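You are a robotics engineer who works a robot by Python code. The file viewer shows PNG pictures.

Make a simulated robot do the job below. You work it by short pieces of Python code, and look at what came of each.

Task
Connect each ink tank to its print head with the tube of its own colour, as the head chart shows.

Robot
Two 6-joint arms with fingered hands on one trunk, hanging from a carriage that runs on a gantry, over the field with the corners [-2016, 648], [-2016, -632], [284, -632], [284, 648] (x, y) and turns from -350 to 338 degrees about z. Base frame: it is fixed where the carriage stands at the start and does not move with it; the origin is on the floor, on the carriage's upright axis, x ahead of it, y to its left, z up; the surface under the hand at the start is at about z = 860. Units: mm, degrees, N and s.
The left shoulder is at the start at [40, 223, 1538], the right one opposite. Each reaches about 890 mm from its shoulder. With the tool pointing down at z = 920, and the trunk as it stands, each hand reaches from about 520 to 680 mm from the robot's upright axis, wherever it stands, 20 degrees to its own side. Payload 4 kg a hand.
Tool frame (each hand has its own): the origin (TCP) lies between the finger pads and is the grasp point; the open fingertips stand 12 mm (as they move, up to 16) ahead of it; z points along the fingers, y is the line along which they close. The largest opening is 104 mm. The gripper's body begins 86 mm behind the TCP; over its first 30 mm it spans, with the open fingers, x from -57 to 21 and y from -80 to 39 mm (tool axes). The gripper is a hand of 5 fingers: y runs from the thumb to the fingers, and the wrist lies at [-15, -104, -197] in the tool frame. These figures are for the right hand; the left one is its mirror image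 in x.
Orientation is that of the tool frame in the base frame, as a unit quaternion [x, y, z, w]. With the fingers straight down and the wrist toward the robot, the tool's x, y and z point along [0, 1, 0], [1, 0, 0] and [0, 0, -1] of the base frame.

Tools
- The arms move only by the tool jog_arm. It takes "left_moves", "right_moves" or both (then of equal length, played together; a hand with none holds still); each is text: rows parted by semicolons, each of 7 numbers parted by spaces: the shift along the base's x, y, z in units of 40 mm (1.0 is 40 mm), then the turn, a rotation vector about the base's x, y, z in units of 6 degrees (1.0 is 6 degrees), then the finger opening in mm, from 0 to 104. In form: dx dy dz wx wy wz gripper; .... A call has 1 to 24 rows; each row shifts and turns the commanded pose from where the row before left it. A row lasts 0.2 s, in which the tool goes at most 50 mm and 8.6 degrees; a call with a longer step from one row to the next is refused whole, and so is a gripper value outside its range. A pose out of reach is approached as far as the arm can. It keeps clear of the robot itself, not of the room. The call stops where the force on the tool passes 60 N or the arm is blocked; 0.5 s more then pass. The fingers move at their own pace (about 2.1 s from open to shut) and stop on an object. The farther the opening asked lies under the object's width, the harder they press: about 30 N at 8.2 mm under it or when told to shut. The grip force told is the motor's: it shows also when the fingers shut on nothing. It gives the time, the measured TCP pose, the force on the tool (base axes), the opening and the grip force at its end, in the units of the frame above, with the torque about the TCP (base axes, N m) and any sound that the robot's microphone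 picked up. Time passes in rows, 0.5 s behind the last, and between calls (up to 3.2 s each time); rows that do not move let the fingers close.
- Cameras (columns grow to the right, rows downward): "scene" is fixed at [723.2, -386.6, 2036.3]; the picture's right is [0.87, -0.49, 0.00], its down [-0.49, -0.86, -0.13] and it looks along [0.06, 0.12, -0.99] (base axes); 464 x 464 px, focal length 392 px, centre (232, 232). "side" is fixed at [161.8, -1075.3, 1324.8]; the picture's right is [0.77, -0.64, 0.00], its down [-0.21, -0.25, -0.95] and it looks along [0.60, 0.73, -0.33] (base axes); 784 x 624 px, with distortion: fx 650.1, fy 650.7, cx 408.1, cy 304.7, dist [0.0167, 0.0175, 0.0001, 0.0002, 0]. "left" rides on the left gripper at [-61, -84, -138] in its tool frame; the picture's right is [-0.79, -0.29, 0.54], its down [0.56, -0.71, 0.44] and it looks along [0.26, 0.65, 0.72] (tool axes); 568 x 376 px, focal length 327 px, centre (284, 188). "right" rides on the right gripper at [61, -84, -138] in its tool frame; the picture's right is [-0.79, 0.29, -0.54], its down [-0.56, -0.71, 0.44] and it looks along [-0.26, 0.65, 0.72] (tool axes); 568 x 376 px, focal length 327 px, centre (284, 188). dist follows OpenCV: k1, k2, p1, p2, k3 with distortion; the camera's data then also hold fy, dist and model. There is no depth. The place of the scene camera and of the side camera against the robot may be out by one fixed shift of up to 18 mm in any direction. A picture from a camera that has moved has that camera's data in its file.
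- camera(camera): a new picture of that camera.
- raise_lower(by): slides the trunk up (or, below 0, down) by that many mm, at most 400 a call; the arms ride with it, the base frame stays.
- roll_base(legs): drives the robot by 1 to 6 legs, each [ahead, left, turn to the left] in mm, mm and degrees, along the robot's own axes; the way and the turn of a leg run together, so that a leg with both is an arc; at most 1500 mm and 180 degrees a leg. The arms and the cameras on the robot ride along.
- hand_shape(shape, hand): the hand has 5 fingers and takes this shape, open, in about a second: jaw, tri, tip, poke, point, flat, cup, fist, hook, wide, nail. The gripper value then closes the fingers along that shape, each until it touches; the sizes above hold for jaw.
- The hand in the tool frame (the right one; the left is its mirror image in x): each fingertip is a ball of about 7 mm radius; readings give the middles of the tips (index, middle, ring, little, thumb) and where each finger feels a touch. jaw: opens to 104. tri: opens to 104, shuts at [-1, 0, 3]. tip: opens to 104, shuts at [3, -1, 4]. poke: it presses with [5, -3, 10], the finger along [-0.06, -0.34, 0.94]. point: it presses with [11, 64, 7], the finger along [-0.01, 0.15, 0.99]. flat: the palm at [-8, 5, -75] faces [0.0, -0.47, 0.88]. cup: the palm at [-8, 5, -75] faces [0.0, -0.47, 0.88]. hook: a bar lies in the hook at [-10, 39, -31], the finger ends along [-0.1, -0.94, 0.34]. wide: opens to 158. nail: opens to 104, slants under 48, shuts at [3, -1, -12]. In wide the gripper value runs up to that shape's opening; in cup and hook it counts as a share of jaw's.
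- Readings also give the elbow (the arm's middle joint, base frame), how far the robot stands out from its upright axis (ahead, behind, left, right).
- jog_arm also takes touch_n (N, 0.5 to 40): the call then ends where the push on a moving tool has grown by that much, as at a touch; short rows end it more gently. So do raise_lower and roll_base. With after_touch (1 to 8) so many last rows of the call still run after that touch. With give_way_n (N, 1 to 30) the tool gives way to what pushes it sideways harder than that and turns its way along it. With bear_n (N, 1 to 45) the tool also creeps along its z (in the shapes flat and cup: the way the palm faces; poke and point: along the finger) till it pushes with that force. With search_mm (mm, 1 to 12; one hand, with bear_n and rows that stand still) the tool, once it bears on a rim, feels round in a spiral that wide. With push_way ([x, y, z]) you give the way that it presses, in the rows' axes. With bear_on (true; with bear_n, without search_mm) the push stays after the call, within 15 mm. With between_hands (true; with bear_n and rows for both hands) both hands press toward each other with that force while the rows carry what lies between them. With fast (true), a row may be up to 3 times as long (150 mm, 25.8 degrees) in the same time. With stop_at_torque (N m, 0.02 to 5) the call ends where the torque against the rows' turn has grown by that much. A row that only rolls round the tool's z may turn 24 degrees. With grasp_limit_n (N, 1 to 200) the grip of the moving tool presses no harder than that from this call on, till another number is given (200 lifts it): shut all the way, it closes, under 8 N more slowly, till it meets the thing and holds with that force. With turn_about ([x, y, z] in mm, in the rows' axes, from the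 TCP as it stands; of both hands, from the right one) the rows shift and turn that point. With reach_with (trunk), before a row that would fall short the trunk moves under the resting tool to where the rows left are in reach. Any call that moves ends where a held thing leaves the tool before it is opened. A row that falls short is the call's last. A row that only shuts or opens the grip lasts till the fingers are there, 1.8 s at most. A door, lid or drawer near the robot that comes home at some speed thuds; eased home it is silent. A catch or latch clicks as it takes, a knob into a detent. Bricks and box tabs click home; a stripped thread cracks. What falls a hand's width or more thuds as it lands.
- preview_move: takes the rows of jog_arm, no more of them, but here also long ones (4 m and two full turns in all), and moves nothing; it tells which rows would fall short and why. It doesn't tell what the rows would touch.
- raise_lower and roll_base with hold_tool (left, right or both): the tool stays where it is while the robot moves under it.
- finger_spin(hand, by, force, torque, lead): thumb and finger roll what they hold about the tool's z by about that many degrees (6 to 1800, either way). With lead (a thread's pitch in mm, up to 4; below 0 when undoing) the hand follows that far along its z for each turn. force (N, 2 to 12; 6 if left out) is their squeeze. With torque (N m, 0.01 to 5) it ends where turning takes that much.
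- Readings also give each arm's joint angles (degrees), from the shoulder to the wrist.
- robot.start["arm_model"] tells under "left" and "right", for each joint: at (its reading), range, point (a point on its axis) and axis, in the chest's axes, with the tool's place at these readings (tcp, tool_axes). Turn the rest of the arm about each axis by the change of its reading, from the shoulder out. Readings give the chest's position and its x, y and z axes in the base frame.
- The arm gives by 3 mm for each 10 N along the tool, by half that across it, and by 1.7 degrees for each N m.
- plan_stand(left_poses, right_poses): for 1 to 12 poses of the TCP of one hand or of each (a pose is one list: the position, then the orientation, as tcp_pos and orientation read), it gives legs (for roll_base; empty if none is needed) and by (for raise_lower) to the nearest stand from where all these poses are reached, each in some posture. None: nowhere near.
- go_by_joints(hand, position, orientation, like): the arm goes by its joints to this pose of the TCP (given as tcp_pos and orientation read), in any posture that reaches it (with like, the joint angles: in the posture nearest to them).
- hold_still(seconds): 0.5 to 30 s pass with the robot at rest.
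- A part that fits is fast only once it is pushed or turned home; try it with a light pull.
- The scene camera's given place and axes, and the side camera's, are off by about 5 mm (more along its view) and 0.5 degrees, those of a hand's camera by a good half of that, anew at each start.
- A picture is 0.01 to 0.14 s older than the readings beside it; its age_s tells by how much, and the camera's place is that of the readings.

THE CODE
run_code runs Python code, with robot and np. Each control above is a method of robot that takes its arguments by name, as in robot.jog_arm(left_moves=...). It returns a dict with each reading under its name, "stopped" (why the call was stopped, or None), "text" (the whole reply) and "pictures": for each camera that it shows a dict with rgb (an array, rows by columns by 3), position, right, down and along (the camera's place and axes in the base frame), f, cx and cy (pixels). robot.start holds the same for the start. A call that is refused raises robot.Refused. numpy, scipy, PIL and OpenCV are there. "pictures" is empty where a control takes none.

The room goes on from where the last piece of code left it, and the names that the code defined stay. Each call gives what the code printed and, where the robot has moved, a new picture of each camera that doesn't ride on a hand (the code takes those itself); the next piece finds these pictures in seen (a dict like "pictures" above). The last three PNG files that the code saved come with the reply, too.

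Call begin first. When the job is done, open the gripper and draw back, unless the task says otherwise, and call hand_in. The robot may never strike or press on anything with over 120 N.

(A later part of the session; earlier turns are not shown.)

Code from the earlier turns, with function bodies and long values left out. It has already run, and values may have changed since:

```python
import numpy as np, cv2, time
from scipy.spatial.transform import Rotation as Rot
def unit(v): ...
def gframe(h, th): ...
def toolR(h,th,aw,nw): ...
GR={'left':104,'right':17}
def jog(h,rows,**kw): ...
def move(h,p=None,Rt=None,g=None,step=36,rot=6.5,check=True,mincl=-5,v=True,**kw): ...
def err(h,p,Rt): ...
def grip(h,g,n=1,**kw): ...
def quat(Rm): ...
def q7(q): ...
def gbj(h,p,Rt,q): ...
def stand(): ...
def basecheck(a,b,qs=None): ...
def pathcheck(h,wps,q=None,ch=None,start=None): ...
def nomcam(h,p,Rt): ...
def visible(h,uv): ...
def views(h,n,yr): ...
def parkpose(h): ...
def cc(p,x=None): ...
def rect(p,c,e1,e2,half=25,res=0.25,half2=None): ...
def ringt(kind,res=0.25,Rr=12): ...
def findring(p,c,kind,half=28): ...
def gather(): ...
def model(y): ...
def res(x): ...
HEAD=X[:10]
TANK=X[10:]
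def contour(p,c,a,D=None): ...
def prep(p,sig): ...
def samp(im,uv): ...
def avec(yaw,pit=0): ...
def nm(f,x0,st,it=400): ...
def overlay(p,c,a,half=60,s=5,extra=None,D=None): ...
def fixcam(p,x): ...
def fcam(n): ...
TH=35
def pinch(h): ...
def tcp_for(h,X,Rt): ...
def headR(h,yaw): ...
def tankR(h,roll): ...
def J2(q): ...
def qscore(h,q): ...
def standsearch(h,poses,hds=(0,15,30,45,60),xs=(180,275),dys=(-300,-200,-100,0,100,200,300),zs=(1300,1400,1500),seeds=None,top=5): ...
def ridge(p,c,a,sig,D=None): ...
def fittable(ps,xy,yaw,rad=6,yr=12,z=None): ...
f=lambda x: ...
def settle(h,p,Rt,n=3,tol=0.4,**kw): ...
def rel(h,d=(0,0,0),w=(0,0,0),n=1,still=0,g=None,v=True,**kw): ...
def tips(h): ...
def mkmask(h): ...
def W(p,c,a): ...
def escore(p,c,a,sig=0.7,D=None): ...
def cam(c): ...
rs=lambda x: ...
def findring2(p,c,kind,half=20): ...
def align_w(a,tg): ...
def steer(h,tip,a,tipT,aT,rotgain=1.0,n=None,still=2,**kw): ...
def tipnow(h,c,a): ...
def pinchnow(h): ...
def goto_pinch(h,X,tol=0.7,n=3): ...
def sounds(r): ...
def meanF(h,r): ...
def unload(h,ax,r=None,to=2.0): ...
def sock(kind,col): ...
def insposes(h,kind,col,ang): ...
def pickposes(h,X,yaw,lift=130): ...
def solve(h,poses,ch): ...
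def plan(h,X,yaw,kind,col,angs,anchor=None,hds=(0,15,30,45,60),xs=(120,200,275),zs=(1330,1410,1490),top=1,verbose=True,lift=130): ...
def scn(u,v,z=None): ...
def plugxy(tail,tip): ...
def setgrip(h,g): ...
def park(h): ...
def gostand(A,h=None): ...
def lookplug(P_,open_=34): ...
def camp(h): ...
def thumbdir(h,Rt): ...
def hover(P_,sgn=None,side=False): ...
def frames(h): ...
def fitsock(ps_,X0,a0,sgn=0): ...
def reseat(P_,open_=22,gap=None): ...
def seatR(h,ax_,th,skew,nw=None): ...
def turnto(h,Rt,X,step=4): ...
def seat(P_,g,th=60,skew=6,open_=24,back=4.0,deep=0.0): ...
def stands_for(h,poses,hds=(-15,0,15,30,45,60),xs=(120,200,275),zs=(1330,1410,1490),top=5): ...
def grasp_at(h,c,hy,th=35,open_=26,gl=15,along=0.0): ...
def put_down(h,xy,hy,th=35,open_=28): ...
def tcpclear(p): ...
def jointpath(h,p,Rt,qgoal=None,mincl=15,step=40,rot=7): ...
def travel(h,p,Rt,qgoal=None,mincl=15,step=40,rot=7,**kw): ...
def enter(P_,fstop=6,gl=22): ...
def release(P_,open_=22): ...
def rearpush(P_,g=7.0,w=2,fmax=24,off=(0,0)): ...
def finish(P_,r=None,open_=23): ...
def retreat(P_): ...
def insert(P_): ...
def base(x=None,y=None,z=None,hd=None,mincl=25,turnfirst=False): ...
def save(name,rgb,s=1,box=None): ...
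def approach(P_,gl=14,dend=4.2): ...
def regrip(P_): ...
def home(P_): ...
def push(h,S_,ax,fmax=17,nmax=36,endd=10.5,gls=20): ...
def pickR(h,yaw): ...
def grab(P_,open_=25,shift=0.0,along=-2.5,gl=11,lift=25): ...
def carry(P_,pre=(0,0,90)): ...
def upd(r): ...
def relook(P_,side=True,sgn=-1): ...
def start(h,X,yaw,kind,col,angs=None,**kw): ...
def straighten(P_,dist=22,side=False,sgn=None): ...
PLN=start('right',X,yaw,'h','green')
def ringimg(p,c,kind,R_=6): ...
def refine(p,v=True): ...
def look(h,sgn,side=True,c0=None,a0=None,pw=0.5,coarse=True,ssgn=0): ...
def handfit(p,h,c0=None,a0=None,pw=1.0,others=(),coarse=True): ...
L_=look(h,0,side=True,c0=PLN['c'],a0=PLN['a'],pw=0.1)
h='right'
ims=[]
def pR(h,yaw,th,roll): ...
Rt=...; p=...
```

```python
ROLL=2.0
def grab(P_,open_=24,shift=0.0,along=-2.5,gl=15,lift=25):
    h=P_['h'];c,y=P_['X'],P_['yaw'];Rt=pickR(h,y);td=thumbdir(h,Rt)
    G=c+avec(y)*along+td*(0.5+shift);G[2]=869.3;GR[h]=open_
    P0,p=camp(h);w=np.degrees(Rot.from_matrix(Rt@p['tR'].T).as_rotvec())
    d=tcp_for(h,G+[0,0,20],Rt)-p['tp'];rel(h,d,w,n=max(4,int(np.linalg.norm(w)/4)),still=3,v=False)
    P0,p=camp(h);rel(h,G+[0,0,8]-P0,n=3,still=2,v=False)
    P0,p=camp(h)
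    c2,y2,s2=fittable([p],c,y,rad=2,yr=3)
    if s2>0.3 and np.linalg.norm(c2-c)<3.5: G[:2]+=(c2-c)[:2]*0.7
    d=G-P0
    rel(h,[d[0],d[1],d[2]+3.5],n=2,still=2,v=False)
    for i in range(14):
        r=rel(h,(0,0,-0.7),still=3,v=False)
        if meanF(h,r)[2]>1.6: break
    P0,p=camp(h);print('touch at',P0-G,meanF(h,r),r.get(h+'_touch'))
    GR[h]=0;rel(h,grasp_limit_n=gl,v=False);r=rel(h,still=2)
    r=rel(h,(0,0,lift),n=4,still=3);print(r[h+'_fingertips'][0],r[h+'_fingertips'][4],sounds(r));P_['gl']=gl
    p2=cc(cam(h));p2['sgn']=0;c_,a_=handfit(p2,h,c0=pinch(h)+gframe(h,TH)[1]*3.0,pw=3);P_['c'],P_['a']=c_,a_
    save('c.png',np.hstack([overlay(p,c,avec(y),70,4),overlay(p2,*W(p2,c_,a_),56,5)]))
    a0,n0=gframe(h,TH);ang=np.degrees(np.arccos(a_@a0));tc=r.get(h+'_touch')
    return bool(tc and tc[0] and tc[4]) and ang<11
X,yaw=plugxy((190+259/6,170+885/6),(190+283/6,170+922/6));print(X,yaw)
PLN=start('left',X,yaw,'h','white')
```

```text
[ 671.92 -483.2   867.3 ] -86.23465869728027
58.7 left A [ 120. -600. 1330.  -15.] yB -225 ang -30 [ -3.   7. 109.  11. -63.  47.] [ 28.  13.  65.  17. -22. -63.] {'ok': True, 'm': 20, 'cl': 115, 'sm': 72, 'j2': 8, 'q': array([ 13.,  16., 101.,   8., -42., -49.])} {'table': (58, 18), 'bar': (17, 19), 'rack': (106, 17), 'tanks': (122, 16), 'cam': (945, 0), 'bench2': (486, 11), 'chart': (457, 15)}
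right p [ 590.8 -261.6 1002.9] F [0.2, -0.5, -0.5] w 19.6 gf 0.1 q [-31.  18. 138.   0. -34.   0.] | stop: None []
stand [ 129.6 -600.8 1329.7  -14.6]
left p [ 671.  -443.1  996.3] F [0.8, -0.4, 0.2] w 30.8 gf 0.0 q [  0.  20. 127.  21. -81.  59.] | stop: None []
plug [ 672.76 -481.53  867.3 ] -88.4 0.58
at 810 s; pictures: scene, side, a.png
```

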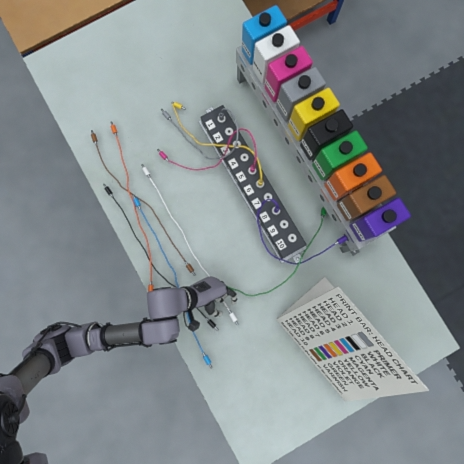

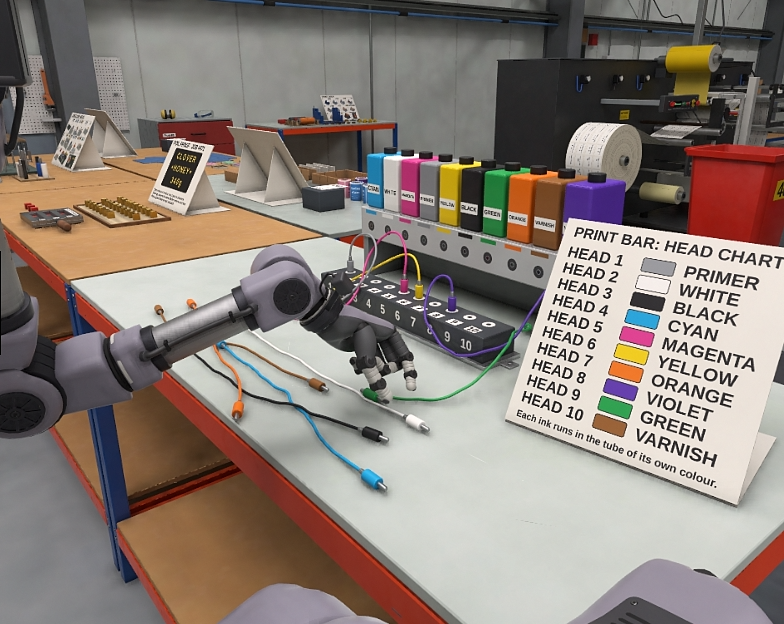

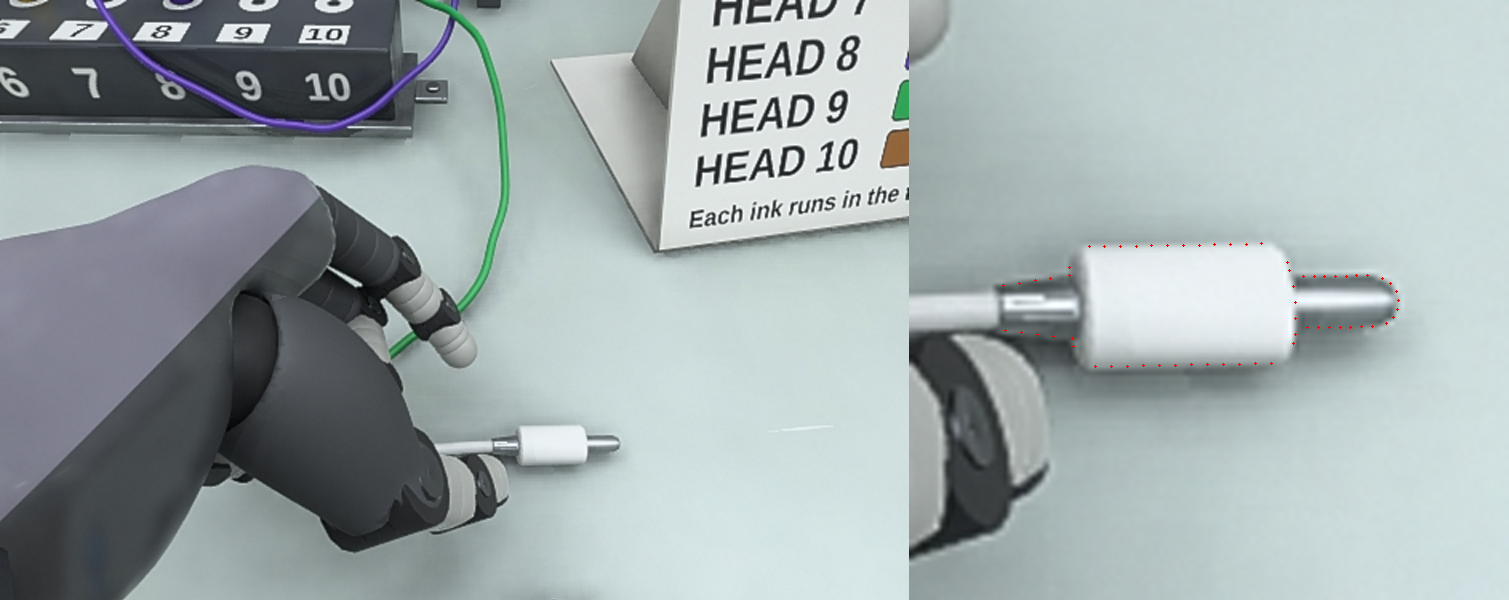

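```python
import time
print({k:(v if not hasattr(v,'shape') or v.size<8 else '...') for k,v in PLN.items()})
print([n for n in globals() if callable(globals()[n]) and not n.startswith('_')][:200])
ok=grab(PLN)
print('ok',ok)
```

```text
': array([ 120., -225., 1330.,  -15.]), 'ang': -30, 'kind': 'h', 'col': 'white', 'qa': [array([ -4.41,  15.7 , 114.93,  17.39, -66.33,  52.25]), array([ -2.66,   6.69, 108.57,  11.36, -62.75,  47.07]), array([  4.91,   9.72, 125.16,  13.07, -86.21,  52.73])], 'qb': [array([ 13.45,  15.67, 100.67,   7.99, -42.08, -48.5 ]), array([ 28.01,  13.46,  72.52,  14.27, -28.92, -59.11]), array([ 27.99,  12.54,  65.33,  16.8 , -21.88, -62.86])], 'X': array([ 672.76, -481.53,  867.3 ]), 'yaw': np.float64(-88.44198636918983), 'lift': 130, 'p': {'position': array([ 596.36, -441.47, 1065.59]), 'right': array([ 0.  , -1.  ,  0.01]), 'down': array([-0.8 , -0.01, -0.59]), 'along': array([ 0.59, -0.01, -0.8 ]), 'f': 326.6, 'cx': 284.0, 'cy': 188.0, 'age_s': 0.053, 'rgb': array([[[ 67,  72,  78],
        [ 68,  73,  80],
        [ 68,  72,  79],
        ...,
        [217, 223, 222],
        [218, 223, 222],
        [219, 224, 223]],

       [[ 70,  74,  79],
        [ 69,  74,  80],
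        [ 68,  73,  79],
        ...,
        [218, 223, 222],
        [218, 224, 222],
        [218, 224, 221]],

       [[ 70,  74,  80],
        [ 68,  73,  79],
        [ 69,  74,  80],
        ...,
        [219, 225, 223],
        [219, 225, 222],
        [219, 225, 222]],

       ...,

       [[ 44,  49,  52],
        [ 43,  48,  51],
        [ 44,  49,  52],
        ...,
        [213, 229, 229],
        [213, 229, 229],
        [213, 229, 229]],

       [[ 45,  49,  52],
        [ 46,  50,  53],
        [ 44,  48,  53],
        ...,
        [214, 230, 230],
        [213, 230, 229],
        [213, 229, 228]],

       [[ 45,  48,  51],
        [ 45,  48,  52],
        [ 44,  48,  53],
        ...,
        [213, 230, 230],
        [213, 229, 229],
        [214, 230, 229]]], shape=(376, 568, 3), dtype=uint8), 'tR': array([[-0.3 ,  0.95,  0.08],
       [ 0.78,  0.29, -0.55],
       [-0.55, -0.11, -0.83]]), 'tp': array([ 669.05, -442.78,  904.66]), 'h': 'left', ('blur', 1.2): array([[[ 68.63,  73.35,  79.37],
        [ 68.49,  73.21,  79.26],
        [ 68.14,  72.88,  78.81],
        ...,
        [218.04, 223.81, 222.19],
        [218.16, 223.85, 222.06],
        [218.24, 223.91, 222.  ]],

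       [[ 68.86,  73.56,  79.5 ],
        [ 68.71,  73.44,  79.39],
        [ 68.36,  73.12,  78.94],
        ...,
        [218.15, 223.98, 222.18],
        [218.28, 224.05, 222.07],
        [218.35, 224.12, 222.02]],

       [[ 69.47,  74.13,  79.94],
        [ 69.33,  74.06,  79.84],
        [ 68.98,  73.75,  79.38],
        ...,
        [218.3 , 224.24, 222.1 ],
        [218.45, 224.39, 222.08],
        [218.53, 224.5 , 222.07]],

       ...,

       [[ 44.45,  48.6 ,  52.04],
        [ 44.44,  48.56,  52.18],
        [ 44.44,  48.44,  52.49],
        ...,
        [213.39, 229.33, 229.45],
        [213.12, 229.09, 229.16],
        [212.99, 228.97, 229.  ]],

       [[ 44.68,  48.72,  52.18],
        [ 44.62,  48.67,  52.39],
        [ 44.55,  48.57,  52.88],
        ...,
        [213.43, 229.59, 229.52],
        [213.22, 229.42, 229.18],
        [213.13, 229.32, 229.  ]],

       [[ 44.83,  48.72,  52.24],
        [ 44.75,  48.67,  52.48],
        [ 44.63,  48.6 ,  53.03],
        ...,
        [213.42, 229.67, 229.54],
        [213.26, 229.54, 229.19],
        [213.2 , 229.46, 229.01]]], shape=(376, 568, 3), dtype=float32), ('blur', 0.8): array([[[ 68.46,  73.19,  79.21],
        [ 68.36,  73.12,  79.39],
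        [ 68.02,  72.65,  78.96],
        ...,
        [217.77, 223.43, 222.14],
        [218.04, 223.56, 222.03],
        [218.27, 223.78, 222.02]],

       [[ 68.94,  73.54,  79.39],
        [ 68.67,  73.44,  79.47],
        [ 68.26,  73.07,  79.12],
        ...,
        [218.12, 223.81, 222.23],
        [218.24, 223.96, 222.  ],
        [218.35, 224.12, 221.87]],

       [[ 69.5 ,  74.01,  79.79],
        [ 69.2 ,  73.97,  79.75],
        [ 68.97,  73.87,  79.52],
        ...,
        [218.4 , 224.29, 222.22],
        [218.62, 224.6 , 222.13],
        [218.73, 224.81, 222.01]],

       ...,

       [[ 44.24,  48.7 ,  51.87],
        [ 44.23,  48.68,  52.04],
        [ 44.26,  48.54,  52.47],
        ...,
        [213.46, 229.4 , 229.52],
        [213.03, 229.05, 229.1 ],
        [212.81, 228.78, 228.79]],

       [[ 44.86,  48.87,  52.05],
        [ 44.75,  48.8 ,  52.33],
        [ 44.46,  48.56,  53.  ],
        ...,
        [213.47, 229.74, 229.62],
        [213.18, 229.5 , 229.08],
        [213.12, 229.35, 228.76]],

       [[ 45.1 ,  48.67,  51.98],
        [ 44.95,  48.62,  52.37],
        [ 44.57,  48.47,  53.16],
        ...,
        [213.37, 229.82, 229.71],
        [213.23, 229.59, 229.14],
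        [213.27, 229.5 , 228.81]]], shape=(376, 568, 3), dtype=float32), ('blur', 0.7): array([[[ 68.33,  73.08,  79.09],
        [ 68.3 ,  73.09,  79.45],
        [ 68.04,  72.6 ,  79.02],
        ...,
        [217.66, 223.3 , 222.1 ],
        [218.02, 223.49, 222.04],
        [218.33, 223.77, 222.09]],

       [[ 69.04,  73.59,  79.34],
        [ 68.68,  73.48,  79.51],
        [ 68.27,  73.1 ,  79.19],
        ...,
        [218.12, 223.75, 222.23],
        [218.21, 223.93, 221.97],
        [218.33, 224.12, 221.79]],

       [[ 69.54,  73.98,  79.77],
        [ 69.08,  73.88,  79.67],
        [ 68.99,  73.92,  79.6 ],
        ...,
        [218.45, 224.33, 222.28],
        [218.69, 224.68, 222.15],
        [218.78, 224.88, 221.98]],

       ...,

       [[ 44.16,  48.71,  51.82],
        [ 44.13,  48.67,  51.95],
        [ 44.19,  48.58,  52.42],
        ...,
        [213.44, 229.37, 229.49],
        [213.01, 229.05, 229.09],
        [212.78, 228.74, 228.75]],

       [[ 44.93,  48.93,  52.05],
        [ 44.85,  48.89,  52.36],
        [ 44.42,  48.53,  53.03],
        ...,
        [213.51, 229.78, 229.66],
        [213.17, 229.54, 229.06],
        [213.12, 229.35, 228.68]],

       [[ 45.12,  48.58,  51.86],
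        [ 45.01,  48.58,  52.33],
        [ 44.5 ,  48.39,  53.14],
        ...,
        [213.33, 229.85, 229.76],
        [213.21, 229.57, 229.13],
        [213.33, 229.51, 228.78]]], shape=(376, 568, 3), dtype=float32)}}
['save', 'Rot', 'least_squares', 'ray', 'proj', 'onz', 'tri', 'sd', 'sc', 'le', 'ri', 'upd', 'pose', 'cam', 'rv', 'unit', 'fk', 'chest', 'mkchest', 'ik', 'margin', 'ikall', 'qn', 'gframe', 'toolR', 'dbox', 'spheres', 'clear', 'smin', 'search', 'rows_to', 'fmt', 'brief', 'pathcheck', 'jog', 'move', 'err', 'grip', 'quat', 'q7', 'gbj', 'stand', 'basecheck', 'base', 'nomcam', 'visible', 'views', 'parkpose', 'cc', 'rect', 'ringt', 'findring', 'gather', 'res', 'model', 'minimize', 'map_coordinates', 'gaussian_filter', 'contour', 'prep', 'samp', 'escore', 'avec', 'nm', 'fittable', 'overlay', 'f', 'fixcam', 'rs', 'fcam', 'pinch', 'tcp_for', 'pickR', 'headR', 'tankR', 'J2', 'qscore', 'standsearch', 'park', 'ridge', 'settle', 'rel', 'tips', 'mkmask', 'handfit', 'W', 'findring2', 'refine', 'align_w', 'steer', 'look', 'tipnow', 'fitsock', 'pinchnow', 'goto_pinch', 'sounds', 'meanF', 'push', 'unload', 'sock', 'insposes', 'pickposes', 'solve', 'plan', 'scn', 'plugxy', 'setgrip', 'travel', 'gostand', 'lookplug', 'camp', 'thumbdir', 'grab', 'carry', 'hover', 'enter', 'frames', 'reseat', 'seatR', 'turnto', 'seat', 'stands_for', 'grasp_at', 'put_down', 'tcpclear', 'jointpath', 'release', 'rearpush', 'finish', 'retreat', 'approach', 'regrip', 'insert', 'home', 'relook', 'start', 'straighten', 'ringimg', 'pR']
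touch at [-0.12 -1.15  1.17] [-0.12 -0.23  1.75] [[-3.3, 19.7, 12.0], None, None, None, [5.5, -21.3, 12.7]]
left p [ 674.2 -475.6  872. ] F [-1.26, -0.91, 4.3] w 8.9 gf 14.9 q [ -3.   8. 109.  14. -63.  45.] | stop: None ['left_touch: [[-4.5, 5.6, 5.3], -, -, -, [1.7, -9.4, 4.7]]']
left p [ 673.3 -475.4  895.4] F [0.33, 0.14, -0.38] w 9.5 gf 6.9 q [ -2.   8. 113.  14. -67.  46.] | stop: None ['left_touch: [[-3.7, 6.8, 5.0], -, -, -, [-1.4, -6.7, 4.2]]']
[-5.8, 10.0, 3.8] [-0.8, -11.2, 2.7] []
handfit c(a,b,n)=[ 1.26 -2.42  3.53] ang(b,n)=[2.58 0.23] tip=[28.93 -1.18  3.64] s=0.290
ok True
at 821 s; pictures: scene, side, c.png
```

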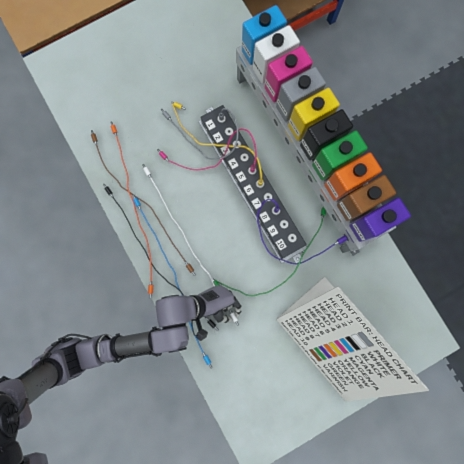

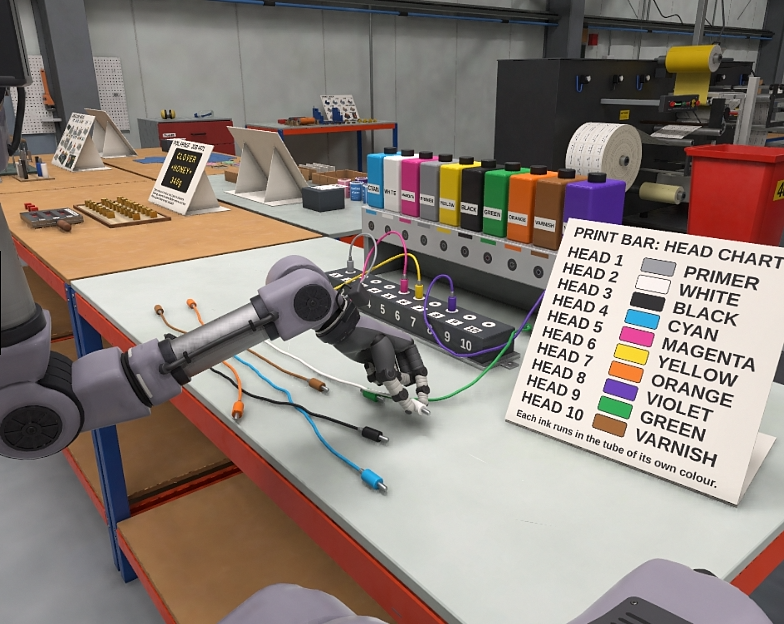

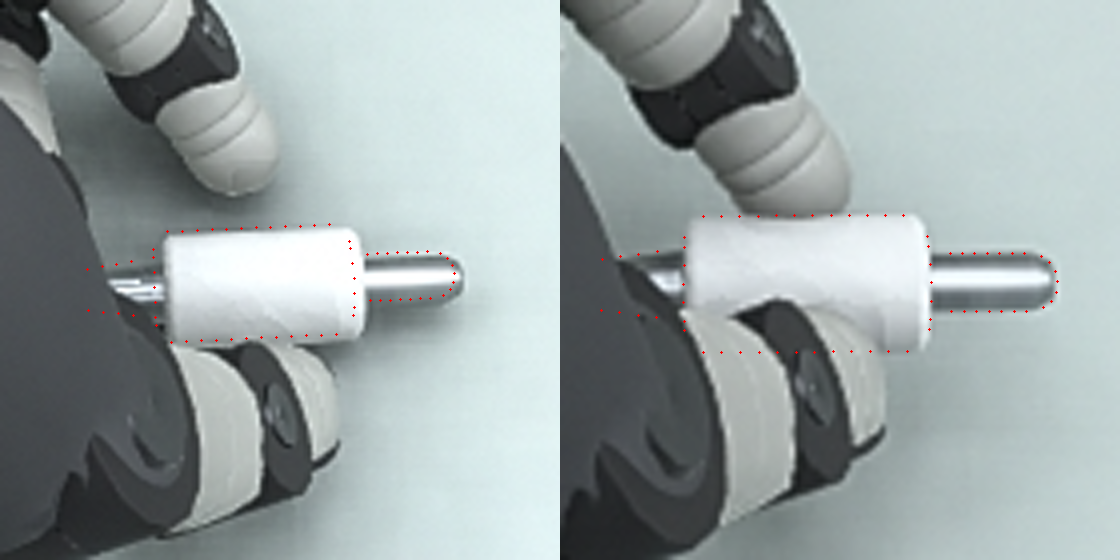

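```python
carry(PLN,pre=(0,40,130)); hover(PLN)
```

```text
left p [ 843.9 -379.2 1023.4] F [0.2, -0.4, 0.0] w 8.3 gf 6.7 q [ 13.  15. 102.   8. -43. -49.] | stop: None ['left_touch: [[-4.2, 5.9, 4.7], -, -, -, [-1.6, -7.2, 4.9]]']
stand [ 114.9 -227.  1330.   -14.2]
left p [ 843.5   -2.8 1024.7] F [-0.5, -0.2, -0.2] w 8.1 gf 7.0 q [ 15.  15.  99.   9. -42. -51.] | stop: None ['left_touch: [[-5.0, 5.7, 4.9], -, -, -, [-2.1, -7.1, 5.1]]']
left p [930.4  -3.2 976.8] F [0.02, 0.06, 0.18] w 8.2 gf 6.8 q [ 30.  13.  70.  15. -28. -61.] | stop: None ['left_touch: [[-4.2, 5.9, 4.5], -, -, -, [-1.2, -7.3, 4.9]]']
rings ['h2', 't5'] corr [ 0.58  1.28  0.5  -0.02 -0.01  0.06] res 0.06
handfit c(a,b,n)=[ 1.23 -0.81  2.63] ang(b,n)=[-0.58 -2.03] tip=[28.91 -1.09  1.65] s=0.256
tip-socket [ 1.22 -0.39 28.05] axis [-0.03 -0.03 -1.  ]
at 835 s; pictures: scene, side, a.png
```

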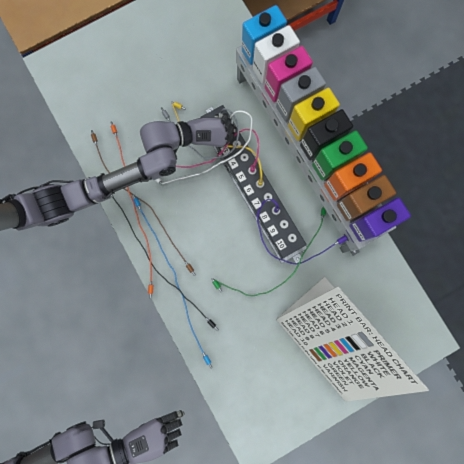

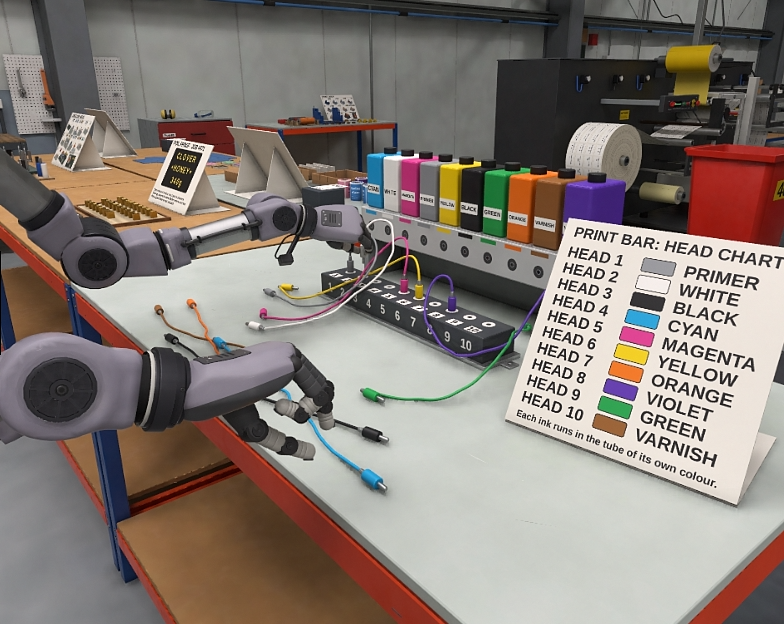

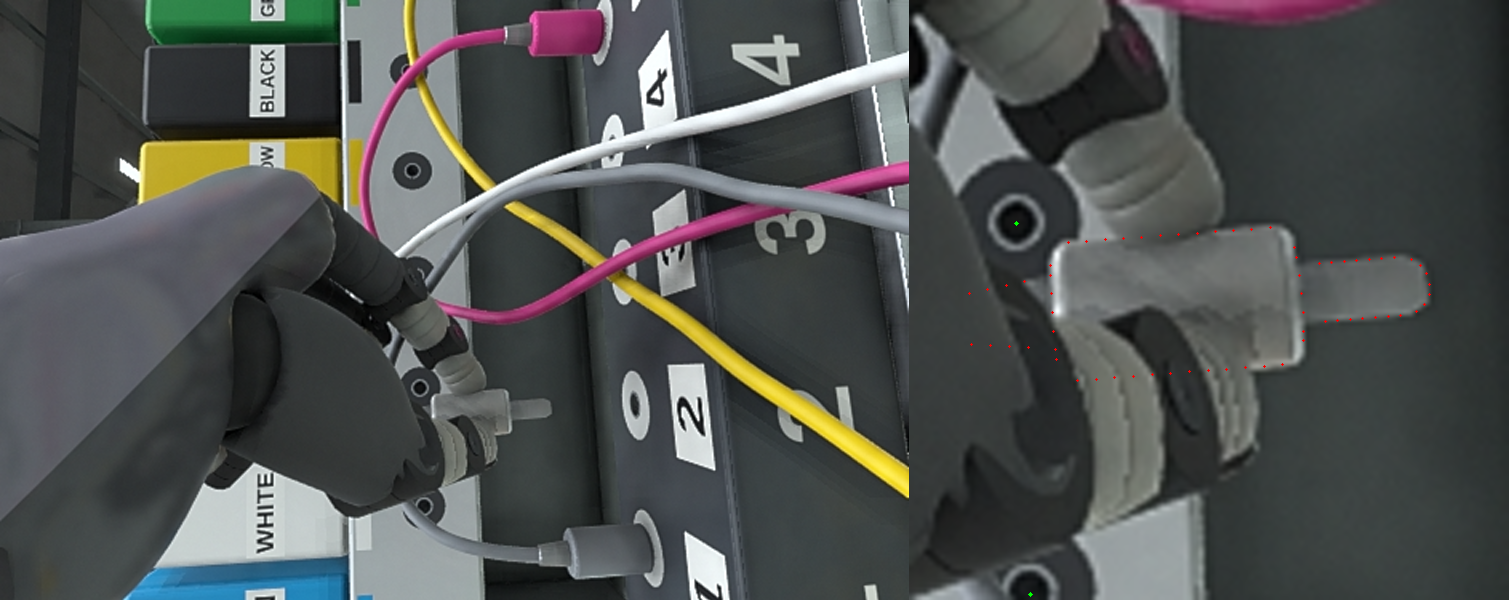

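```python
r=approach(PLN)
print(r)
if r: home(PLN)
```

```text
before [ 0.24 -0.09  3.53] [-0.01 -0.01 -1.  ]
[-2.0 -0.1 l0.2] [-0.2 0.1 l0.2] [1.1 -0.1 l0.6] [2.2 1.3 l0.2] [3.6 2.9 l1.1] [4.7 4.9 l2.4] entered [ 1.99 -0.55 -4.65] [ 0.31 -2.42  4.92]
True
3 steps [22.9 5.0N e(-1.6,-1.9) F(-3.1,-1.4) u(-0.04,-0.04) w3.1 g17 s6.5] [22.6 5.9N e(-1.2,-2.3) F(-3.4,-1.8) u(-0.04,-0.05) w3.0 g18 s6.5] [20.8 5.4N e(-3.0,-2.9) F(-4.4,-1.8) u(-0.01,-0.06) w3.5 g19 s9.3]
NO SNAP
at 848 s; pictures: scene, side, b.png
```

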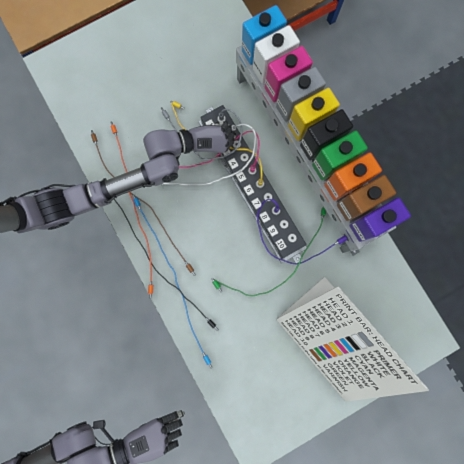

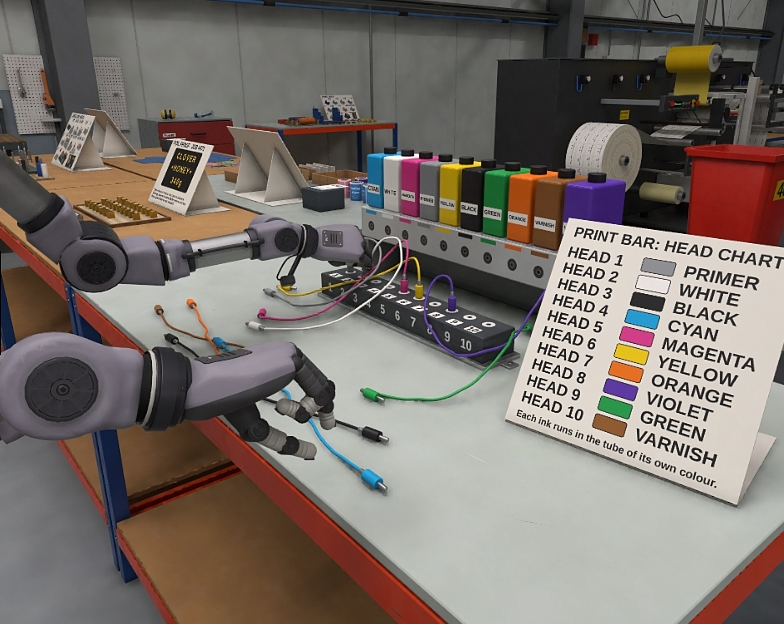

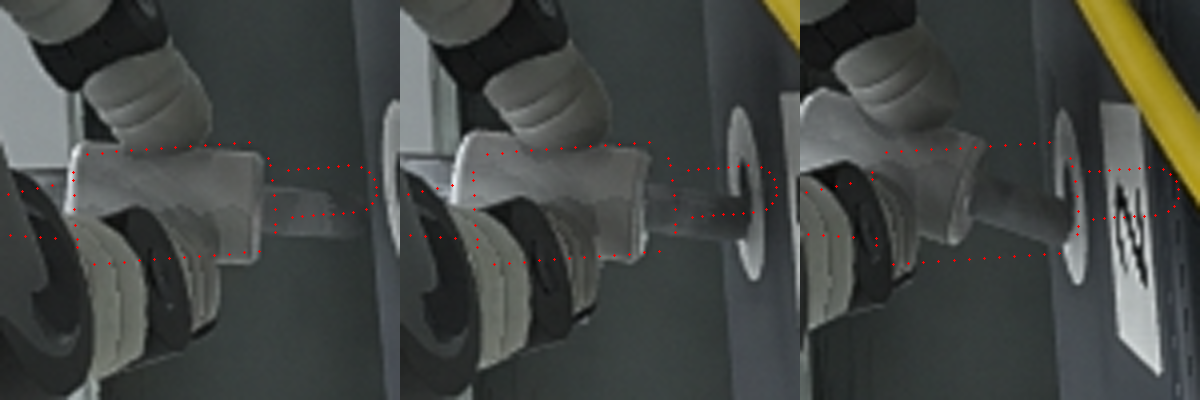

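```python
p=cc(cam('left'))
from PIL import Image
im=p['rgb']
g=(255*(im/255.)**0.6).astype(np.uint8)
save('a.png',g,2.5)
s=fcam('side')
save('b.png',s['rgb'],5,(290,200,470,340))
print(tips('left'))
import inspect
```

```text
[[ 938.16  -16.31  934.54]
 [ 887.41  -20.94  979.12]
 [ 887.34  -14.52  995.88]
 [ 886.56   -5.37 1011.24]
 [ 929.86    1.38  943.81]]
at 848 s; pictures: a.png, b.png
```

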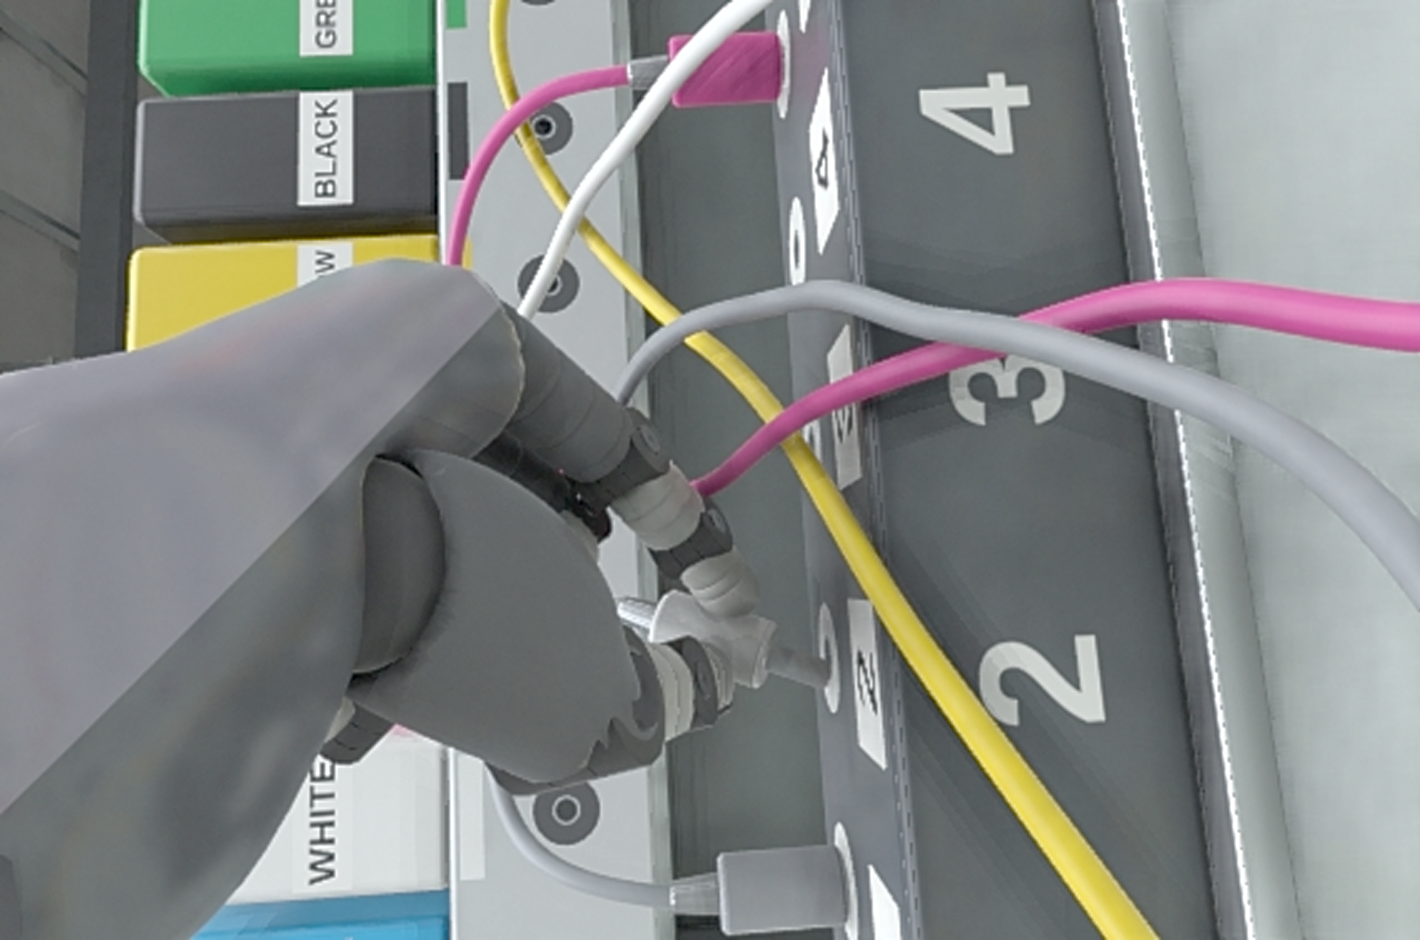

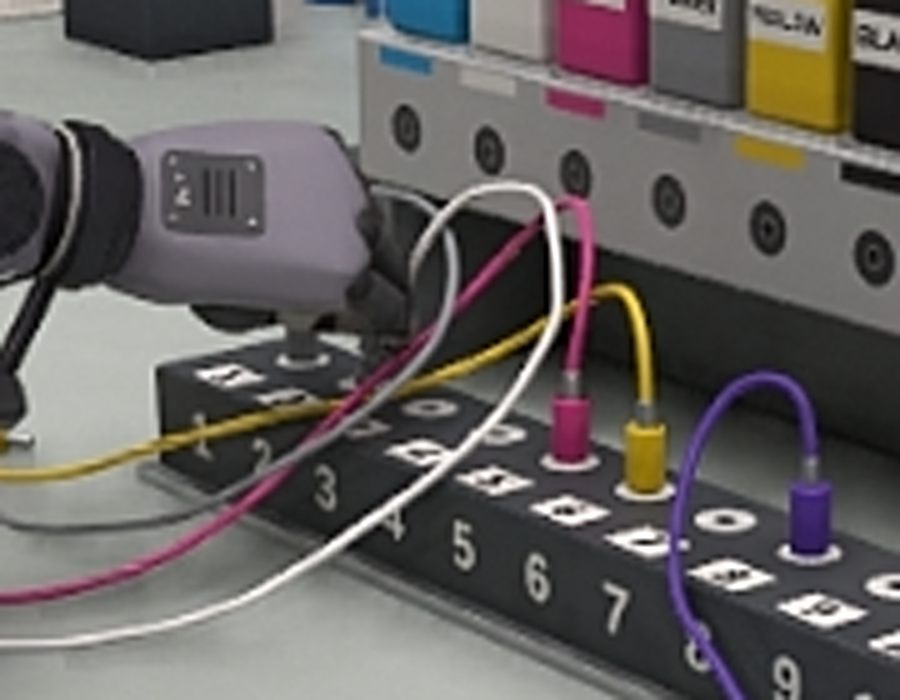

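```python
h='left';S_,ax_=sock('h','white')
p=refine(cc(cam(h)));p['rgb0']=p['rgb'].copy();p['rgb']=(255*(p['rgb']/255.)**0.6).astype(np.uint8);p['sgn']=0;p['k']=30
a_,n_=gframe(h,TH);b_=np.cross(n_,a_)
ims=[]
for db in (-20,-30,20):
    a0=unit(a_+np.tan(np.radians(db))*b_)
    c,a=handfit(p,h,c0=pinch(h)+n_*3,a0=a0,pw=1.0);cw,aw=W(p,c,a);print(db,cw+aw*27.7-S_,aw)
    ims.append(overlay(p,cw,aw,60,5,extra=HEAD))
save('a.png',np.hstack(ims))
r=rel(h,still=3);print(meanF(h,r),r[h+'_torque'],r[h+'_fingertips'])
```

```text
rings ['h4'] corr [ 0.43  0.84  0.53 -0.01 -0.    0.01] res 0.0
handfit c(a,b,n)=[-5.63  3.76  3.91] ang(b,n)=[-1.64 -1.45] tip=[22.05  2.97  3.21] s=0.143
-20 [ 0.74  0.33 -1.16] [ 0.02 -0.02 -1.  ]
handfit c(a,b,n)=[ 6.08 -2.43  4.12] ang(b,n)=[-15.1    0.89] tip=[32.8  -9.73  4.55] s=0.124
-30 [  8.54  -9.79 -11.88] [ 0.17 -0.21 -0.96]
handfit c(a,b,n)=[-4.25 -3.81  2.96] ang(b,n)=[21.9   2.59] tip=[21.31  6.78  4.22] s=0.198
20 [-0.33  4.12 -0.39] [-0.13  0.37 -0.92]
left p [930.1  -5.9 939.9] F [0.73, -4.42, 5.53] w 3.5 gf 19.2 q [ 29.  11.  64.  16. -21. -64.] | stop: None ['left_touch: [[-3.9, 8.2, 5.2], -, -, -, [4.1, -1.6, 2.6]]']
[ 0.73 -4.42  5.53] [-0.06, -0.06, -0.01] [[-6.6, 11.6, 5.2], [9.8, -2.3, -59.0], [26.4, -3.6, -65.7], [42.9, -7.8, -71.2], [6.4, -5.0, 0.4]]
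at 849 s; pictures: scene, side, a.png
```

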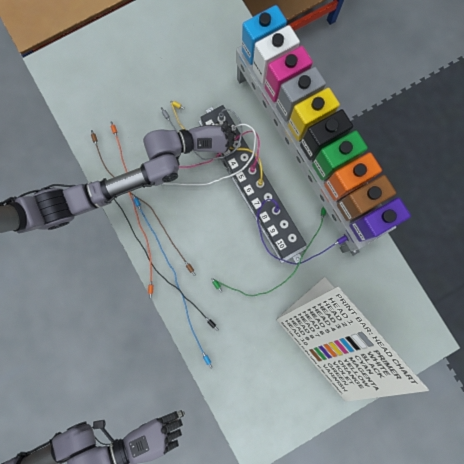

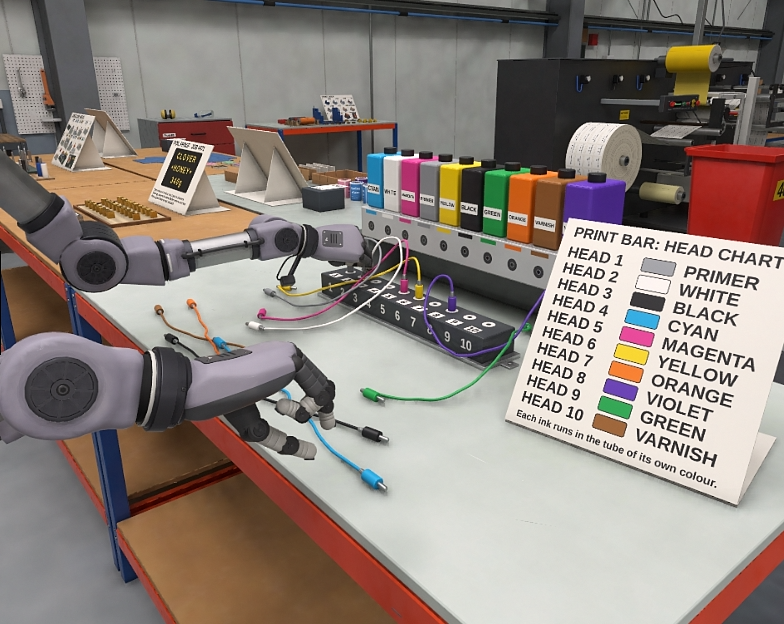

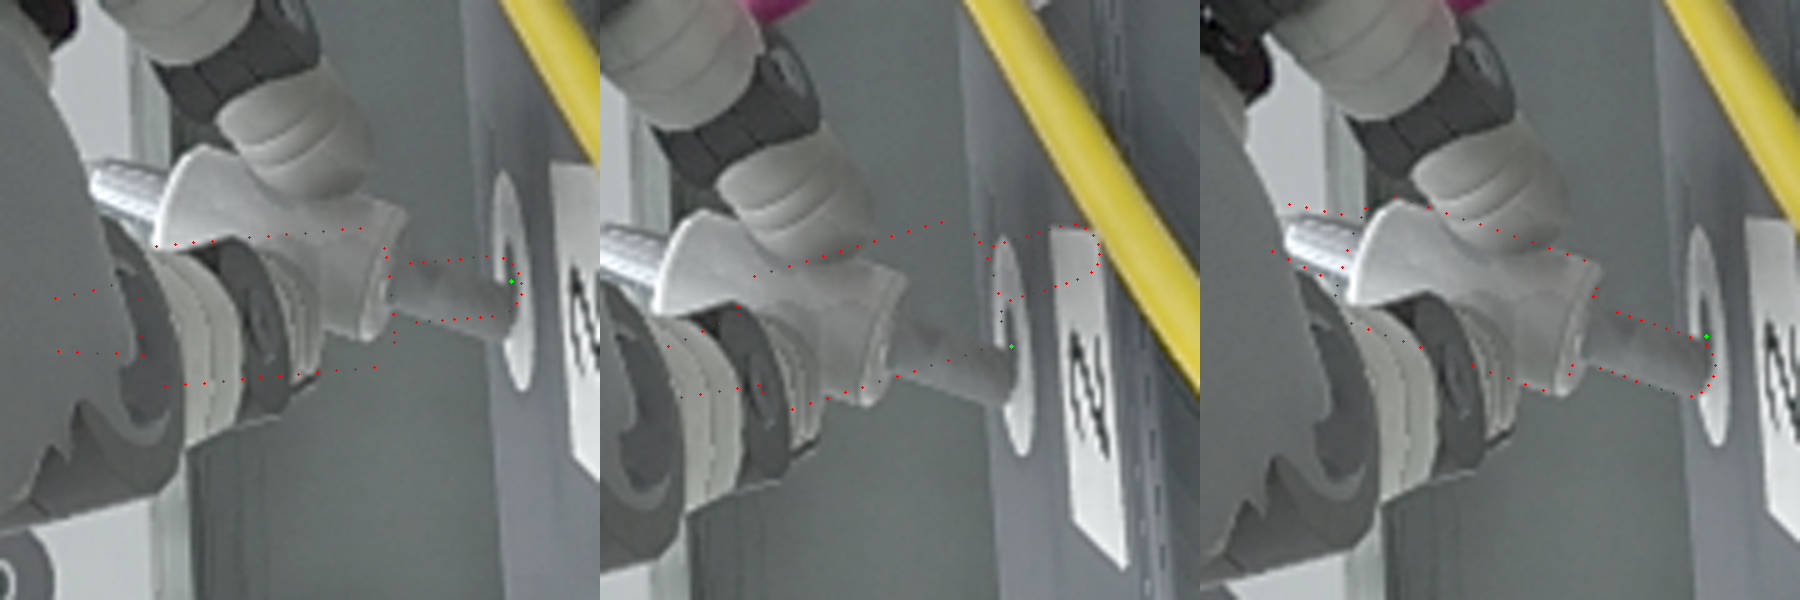

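```python
def gam(p,g=0.6):
    q={k:v for k,v in p.items() if not isinstance(k,tuple)};q['rgb']=(255*(p['rgb']/255.)**g).astype(np.uint8);return q
def refit(P_,c0=None,a0=None,pw=1.5,coarse=False,sgn=0,g=0.6,v=True):
    h=P_['h'];S_,ax_=sock(P_['kind'],P_['col'])
    p=gam(refine(cc(cam(h)),False),g);p['sgn']=sgn;p['k']=30
    c,a=handfit(p,h,c0=P_['c'] if c0 is None else c0,a0=P_['a'] if a0 is None else a0,pw=pw,coarse=coarse);cw,aw=W(p,c,a)
    P_['c'],P_['a']=c,a;P_['L']=dict(c=c,a=a,cw=cw,aw=aw,tip=cw+aw*27.7,p=p,im=overlay(p,cw,aw,50,4,extra=np.r_[HEAD,TANK]))
    if v: print('   ball-S',cw+aw*24.6-S_,'axis',aw)
    return P_['L']
PLN['c'],PLN['a']=c,a
ims=[]
r=rel(h,(0,-0.8,2.0),n=2,still=3,grasp_limit_n=16)
L=refit(PLN);ims.append(L['im'])
r=rel(h,(0,-1.2,1.5),n=2,still=3)
L=refit(PLN);ims.append(L['im'])
save('a.png',np.hstack(ims),1.5)
print(r[h+'_fingertips'])
```

```text
left p [929.9  -5.9 940.3] F [0.56, -4.14, 5.07] w 2.4 gf 16.7 q [ 29.  11.  64.  15. -21. -64.] | stop: None ['left_touch: [[-4.4, 8.0, 4.5], -, -, -, [3.9, -2.2, 4.5]]']
handfit c(a,b,n)=[-4.11 -3.61  3.3 ] ang(b,n)=[20.72  3.14] tip=[21.67  6.41  4.82] s=0.196
   ball-S [0.46 2.96 2.42] axis [-0.12  0.35 -0.93]
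left p [928.7  -6.1 941.3] F [-0.12, 0.02, 1.91] w 1.1 gf 14.0 q [ 29.  11.  65.  15. -21. -63.] | stop: None ['left_touch: [[-2.7, 6.1, 4.5], -, -, -, [4.7, -4.7, 5.2]]']
handfit c(a,b,n)=[-4.13 -2.36  2.6 ] ang(b,n)=[21.23  3.27] tip=[21.55  7.9   4.18] s=0.090
   ball-S [-3.18  4.76  1.98] axis [-0.12  0.37 -0.92]
[[-5.9, 7.5, 3.5], [9.8, -2.3, -59.0], [26.4, -3.6, -65.7], [42.9, -7.8, -71.2], [7.7, -7.5, 2.4]]
at 852 s; pictures: scene, side, a.png
```

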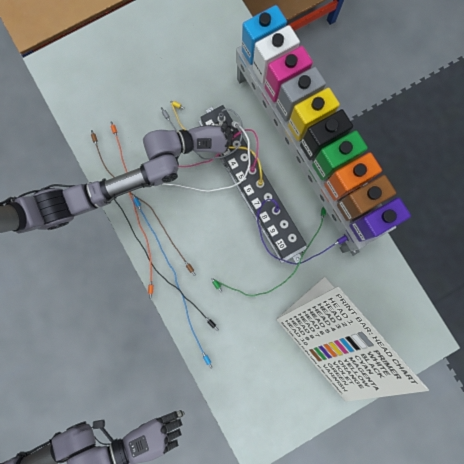

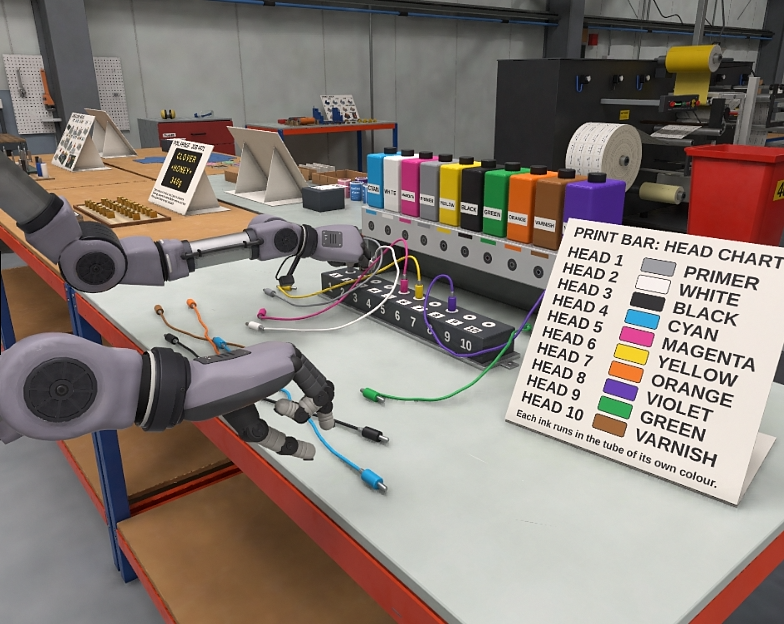

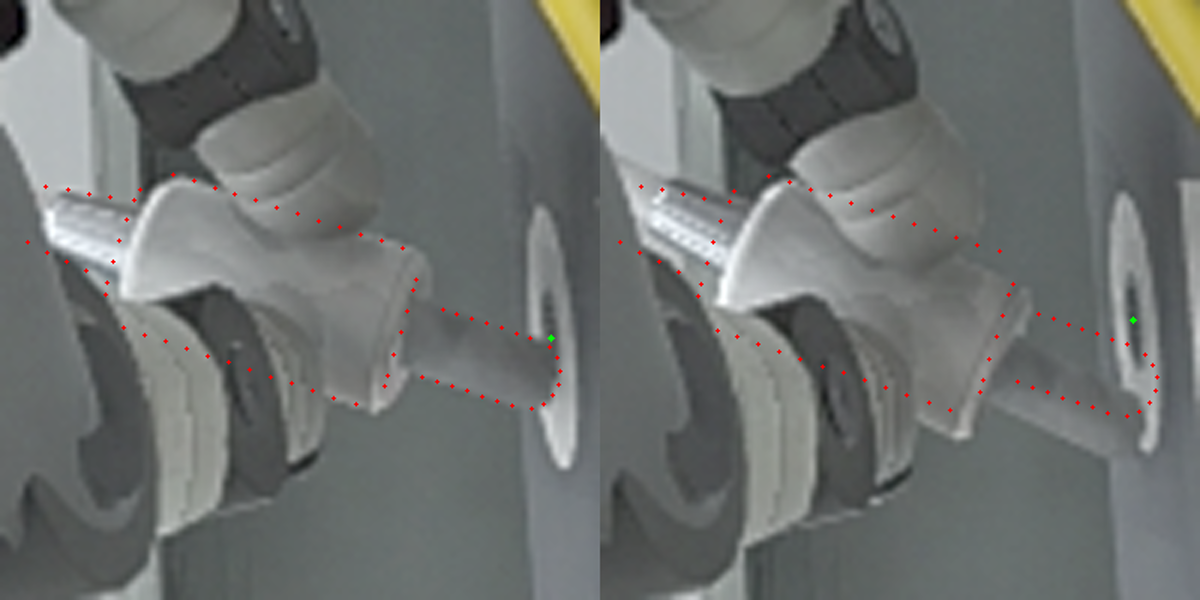

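```python
ims=[]
r=rel(h,still=3,grasp_limit_n=7)
print(r[h+'_fingertips'][0],r[h+'_fingertips'][4])
a0=unit(a_+np.tan(np.radians(30))*b_)
L=refit(PLN,a0=a0,coarse=True);ims.append(L['im'])
r=rel(h,(0,0,3.0),n=2,still=3)
print(r[h+'_fingertips'][0],r[h+'_fingertips'][4])
L=refit(PLN,coarse=True);ims.append(L['im'])
save('a.png',np.hstack(ims),1.5)
```

```text
left p [928.   -6.4 940.7] F [0.23, 0.04, -0.33] w 0.5 gf 12.3 q [ 29.  11.  65.  15. -21. -64.] | stop: stopped in row 1 (left hand): the held thing left the tool; the commanded pose is now the measured one ['stopped in row 1 (left hand): the held thing left the tool; the commanded pose is now the measured one']
[-5.2, -0.3, 1.4] [4.4, 0.1, -0.5]
handfit c(a,b,n)=[ 2.15 -4.04  3.07] ang(b,n)=[35.78 -2.69] tip=[23.75 13.26  1.77] s=0.160
   ball-S [-6.64  7.55 -1.01] axis [-0.34  0.53 -0.78]
left p [929.1  -6.  941.5] F [0.02, 0.01, -0.19] w 0.0 gf 6.8 q [ 29.  11.  65.  15. -22. -63.] | stop: None []
[-4.9, 0.8, 1.4] [5.1, -1.3, 1.2]
handfit c(a,b,n)=[ 3.84 -2.4   2.3 ] ang(b,n)=[34.37 -4.19] tip=[25.91 14.22  0.27] s=0.159
   ball-S [-8.79  7.82 -0.69] axis [-0.35  0.5  -0.79]
at 854 s; pictures: scene, side, a.png
```

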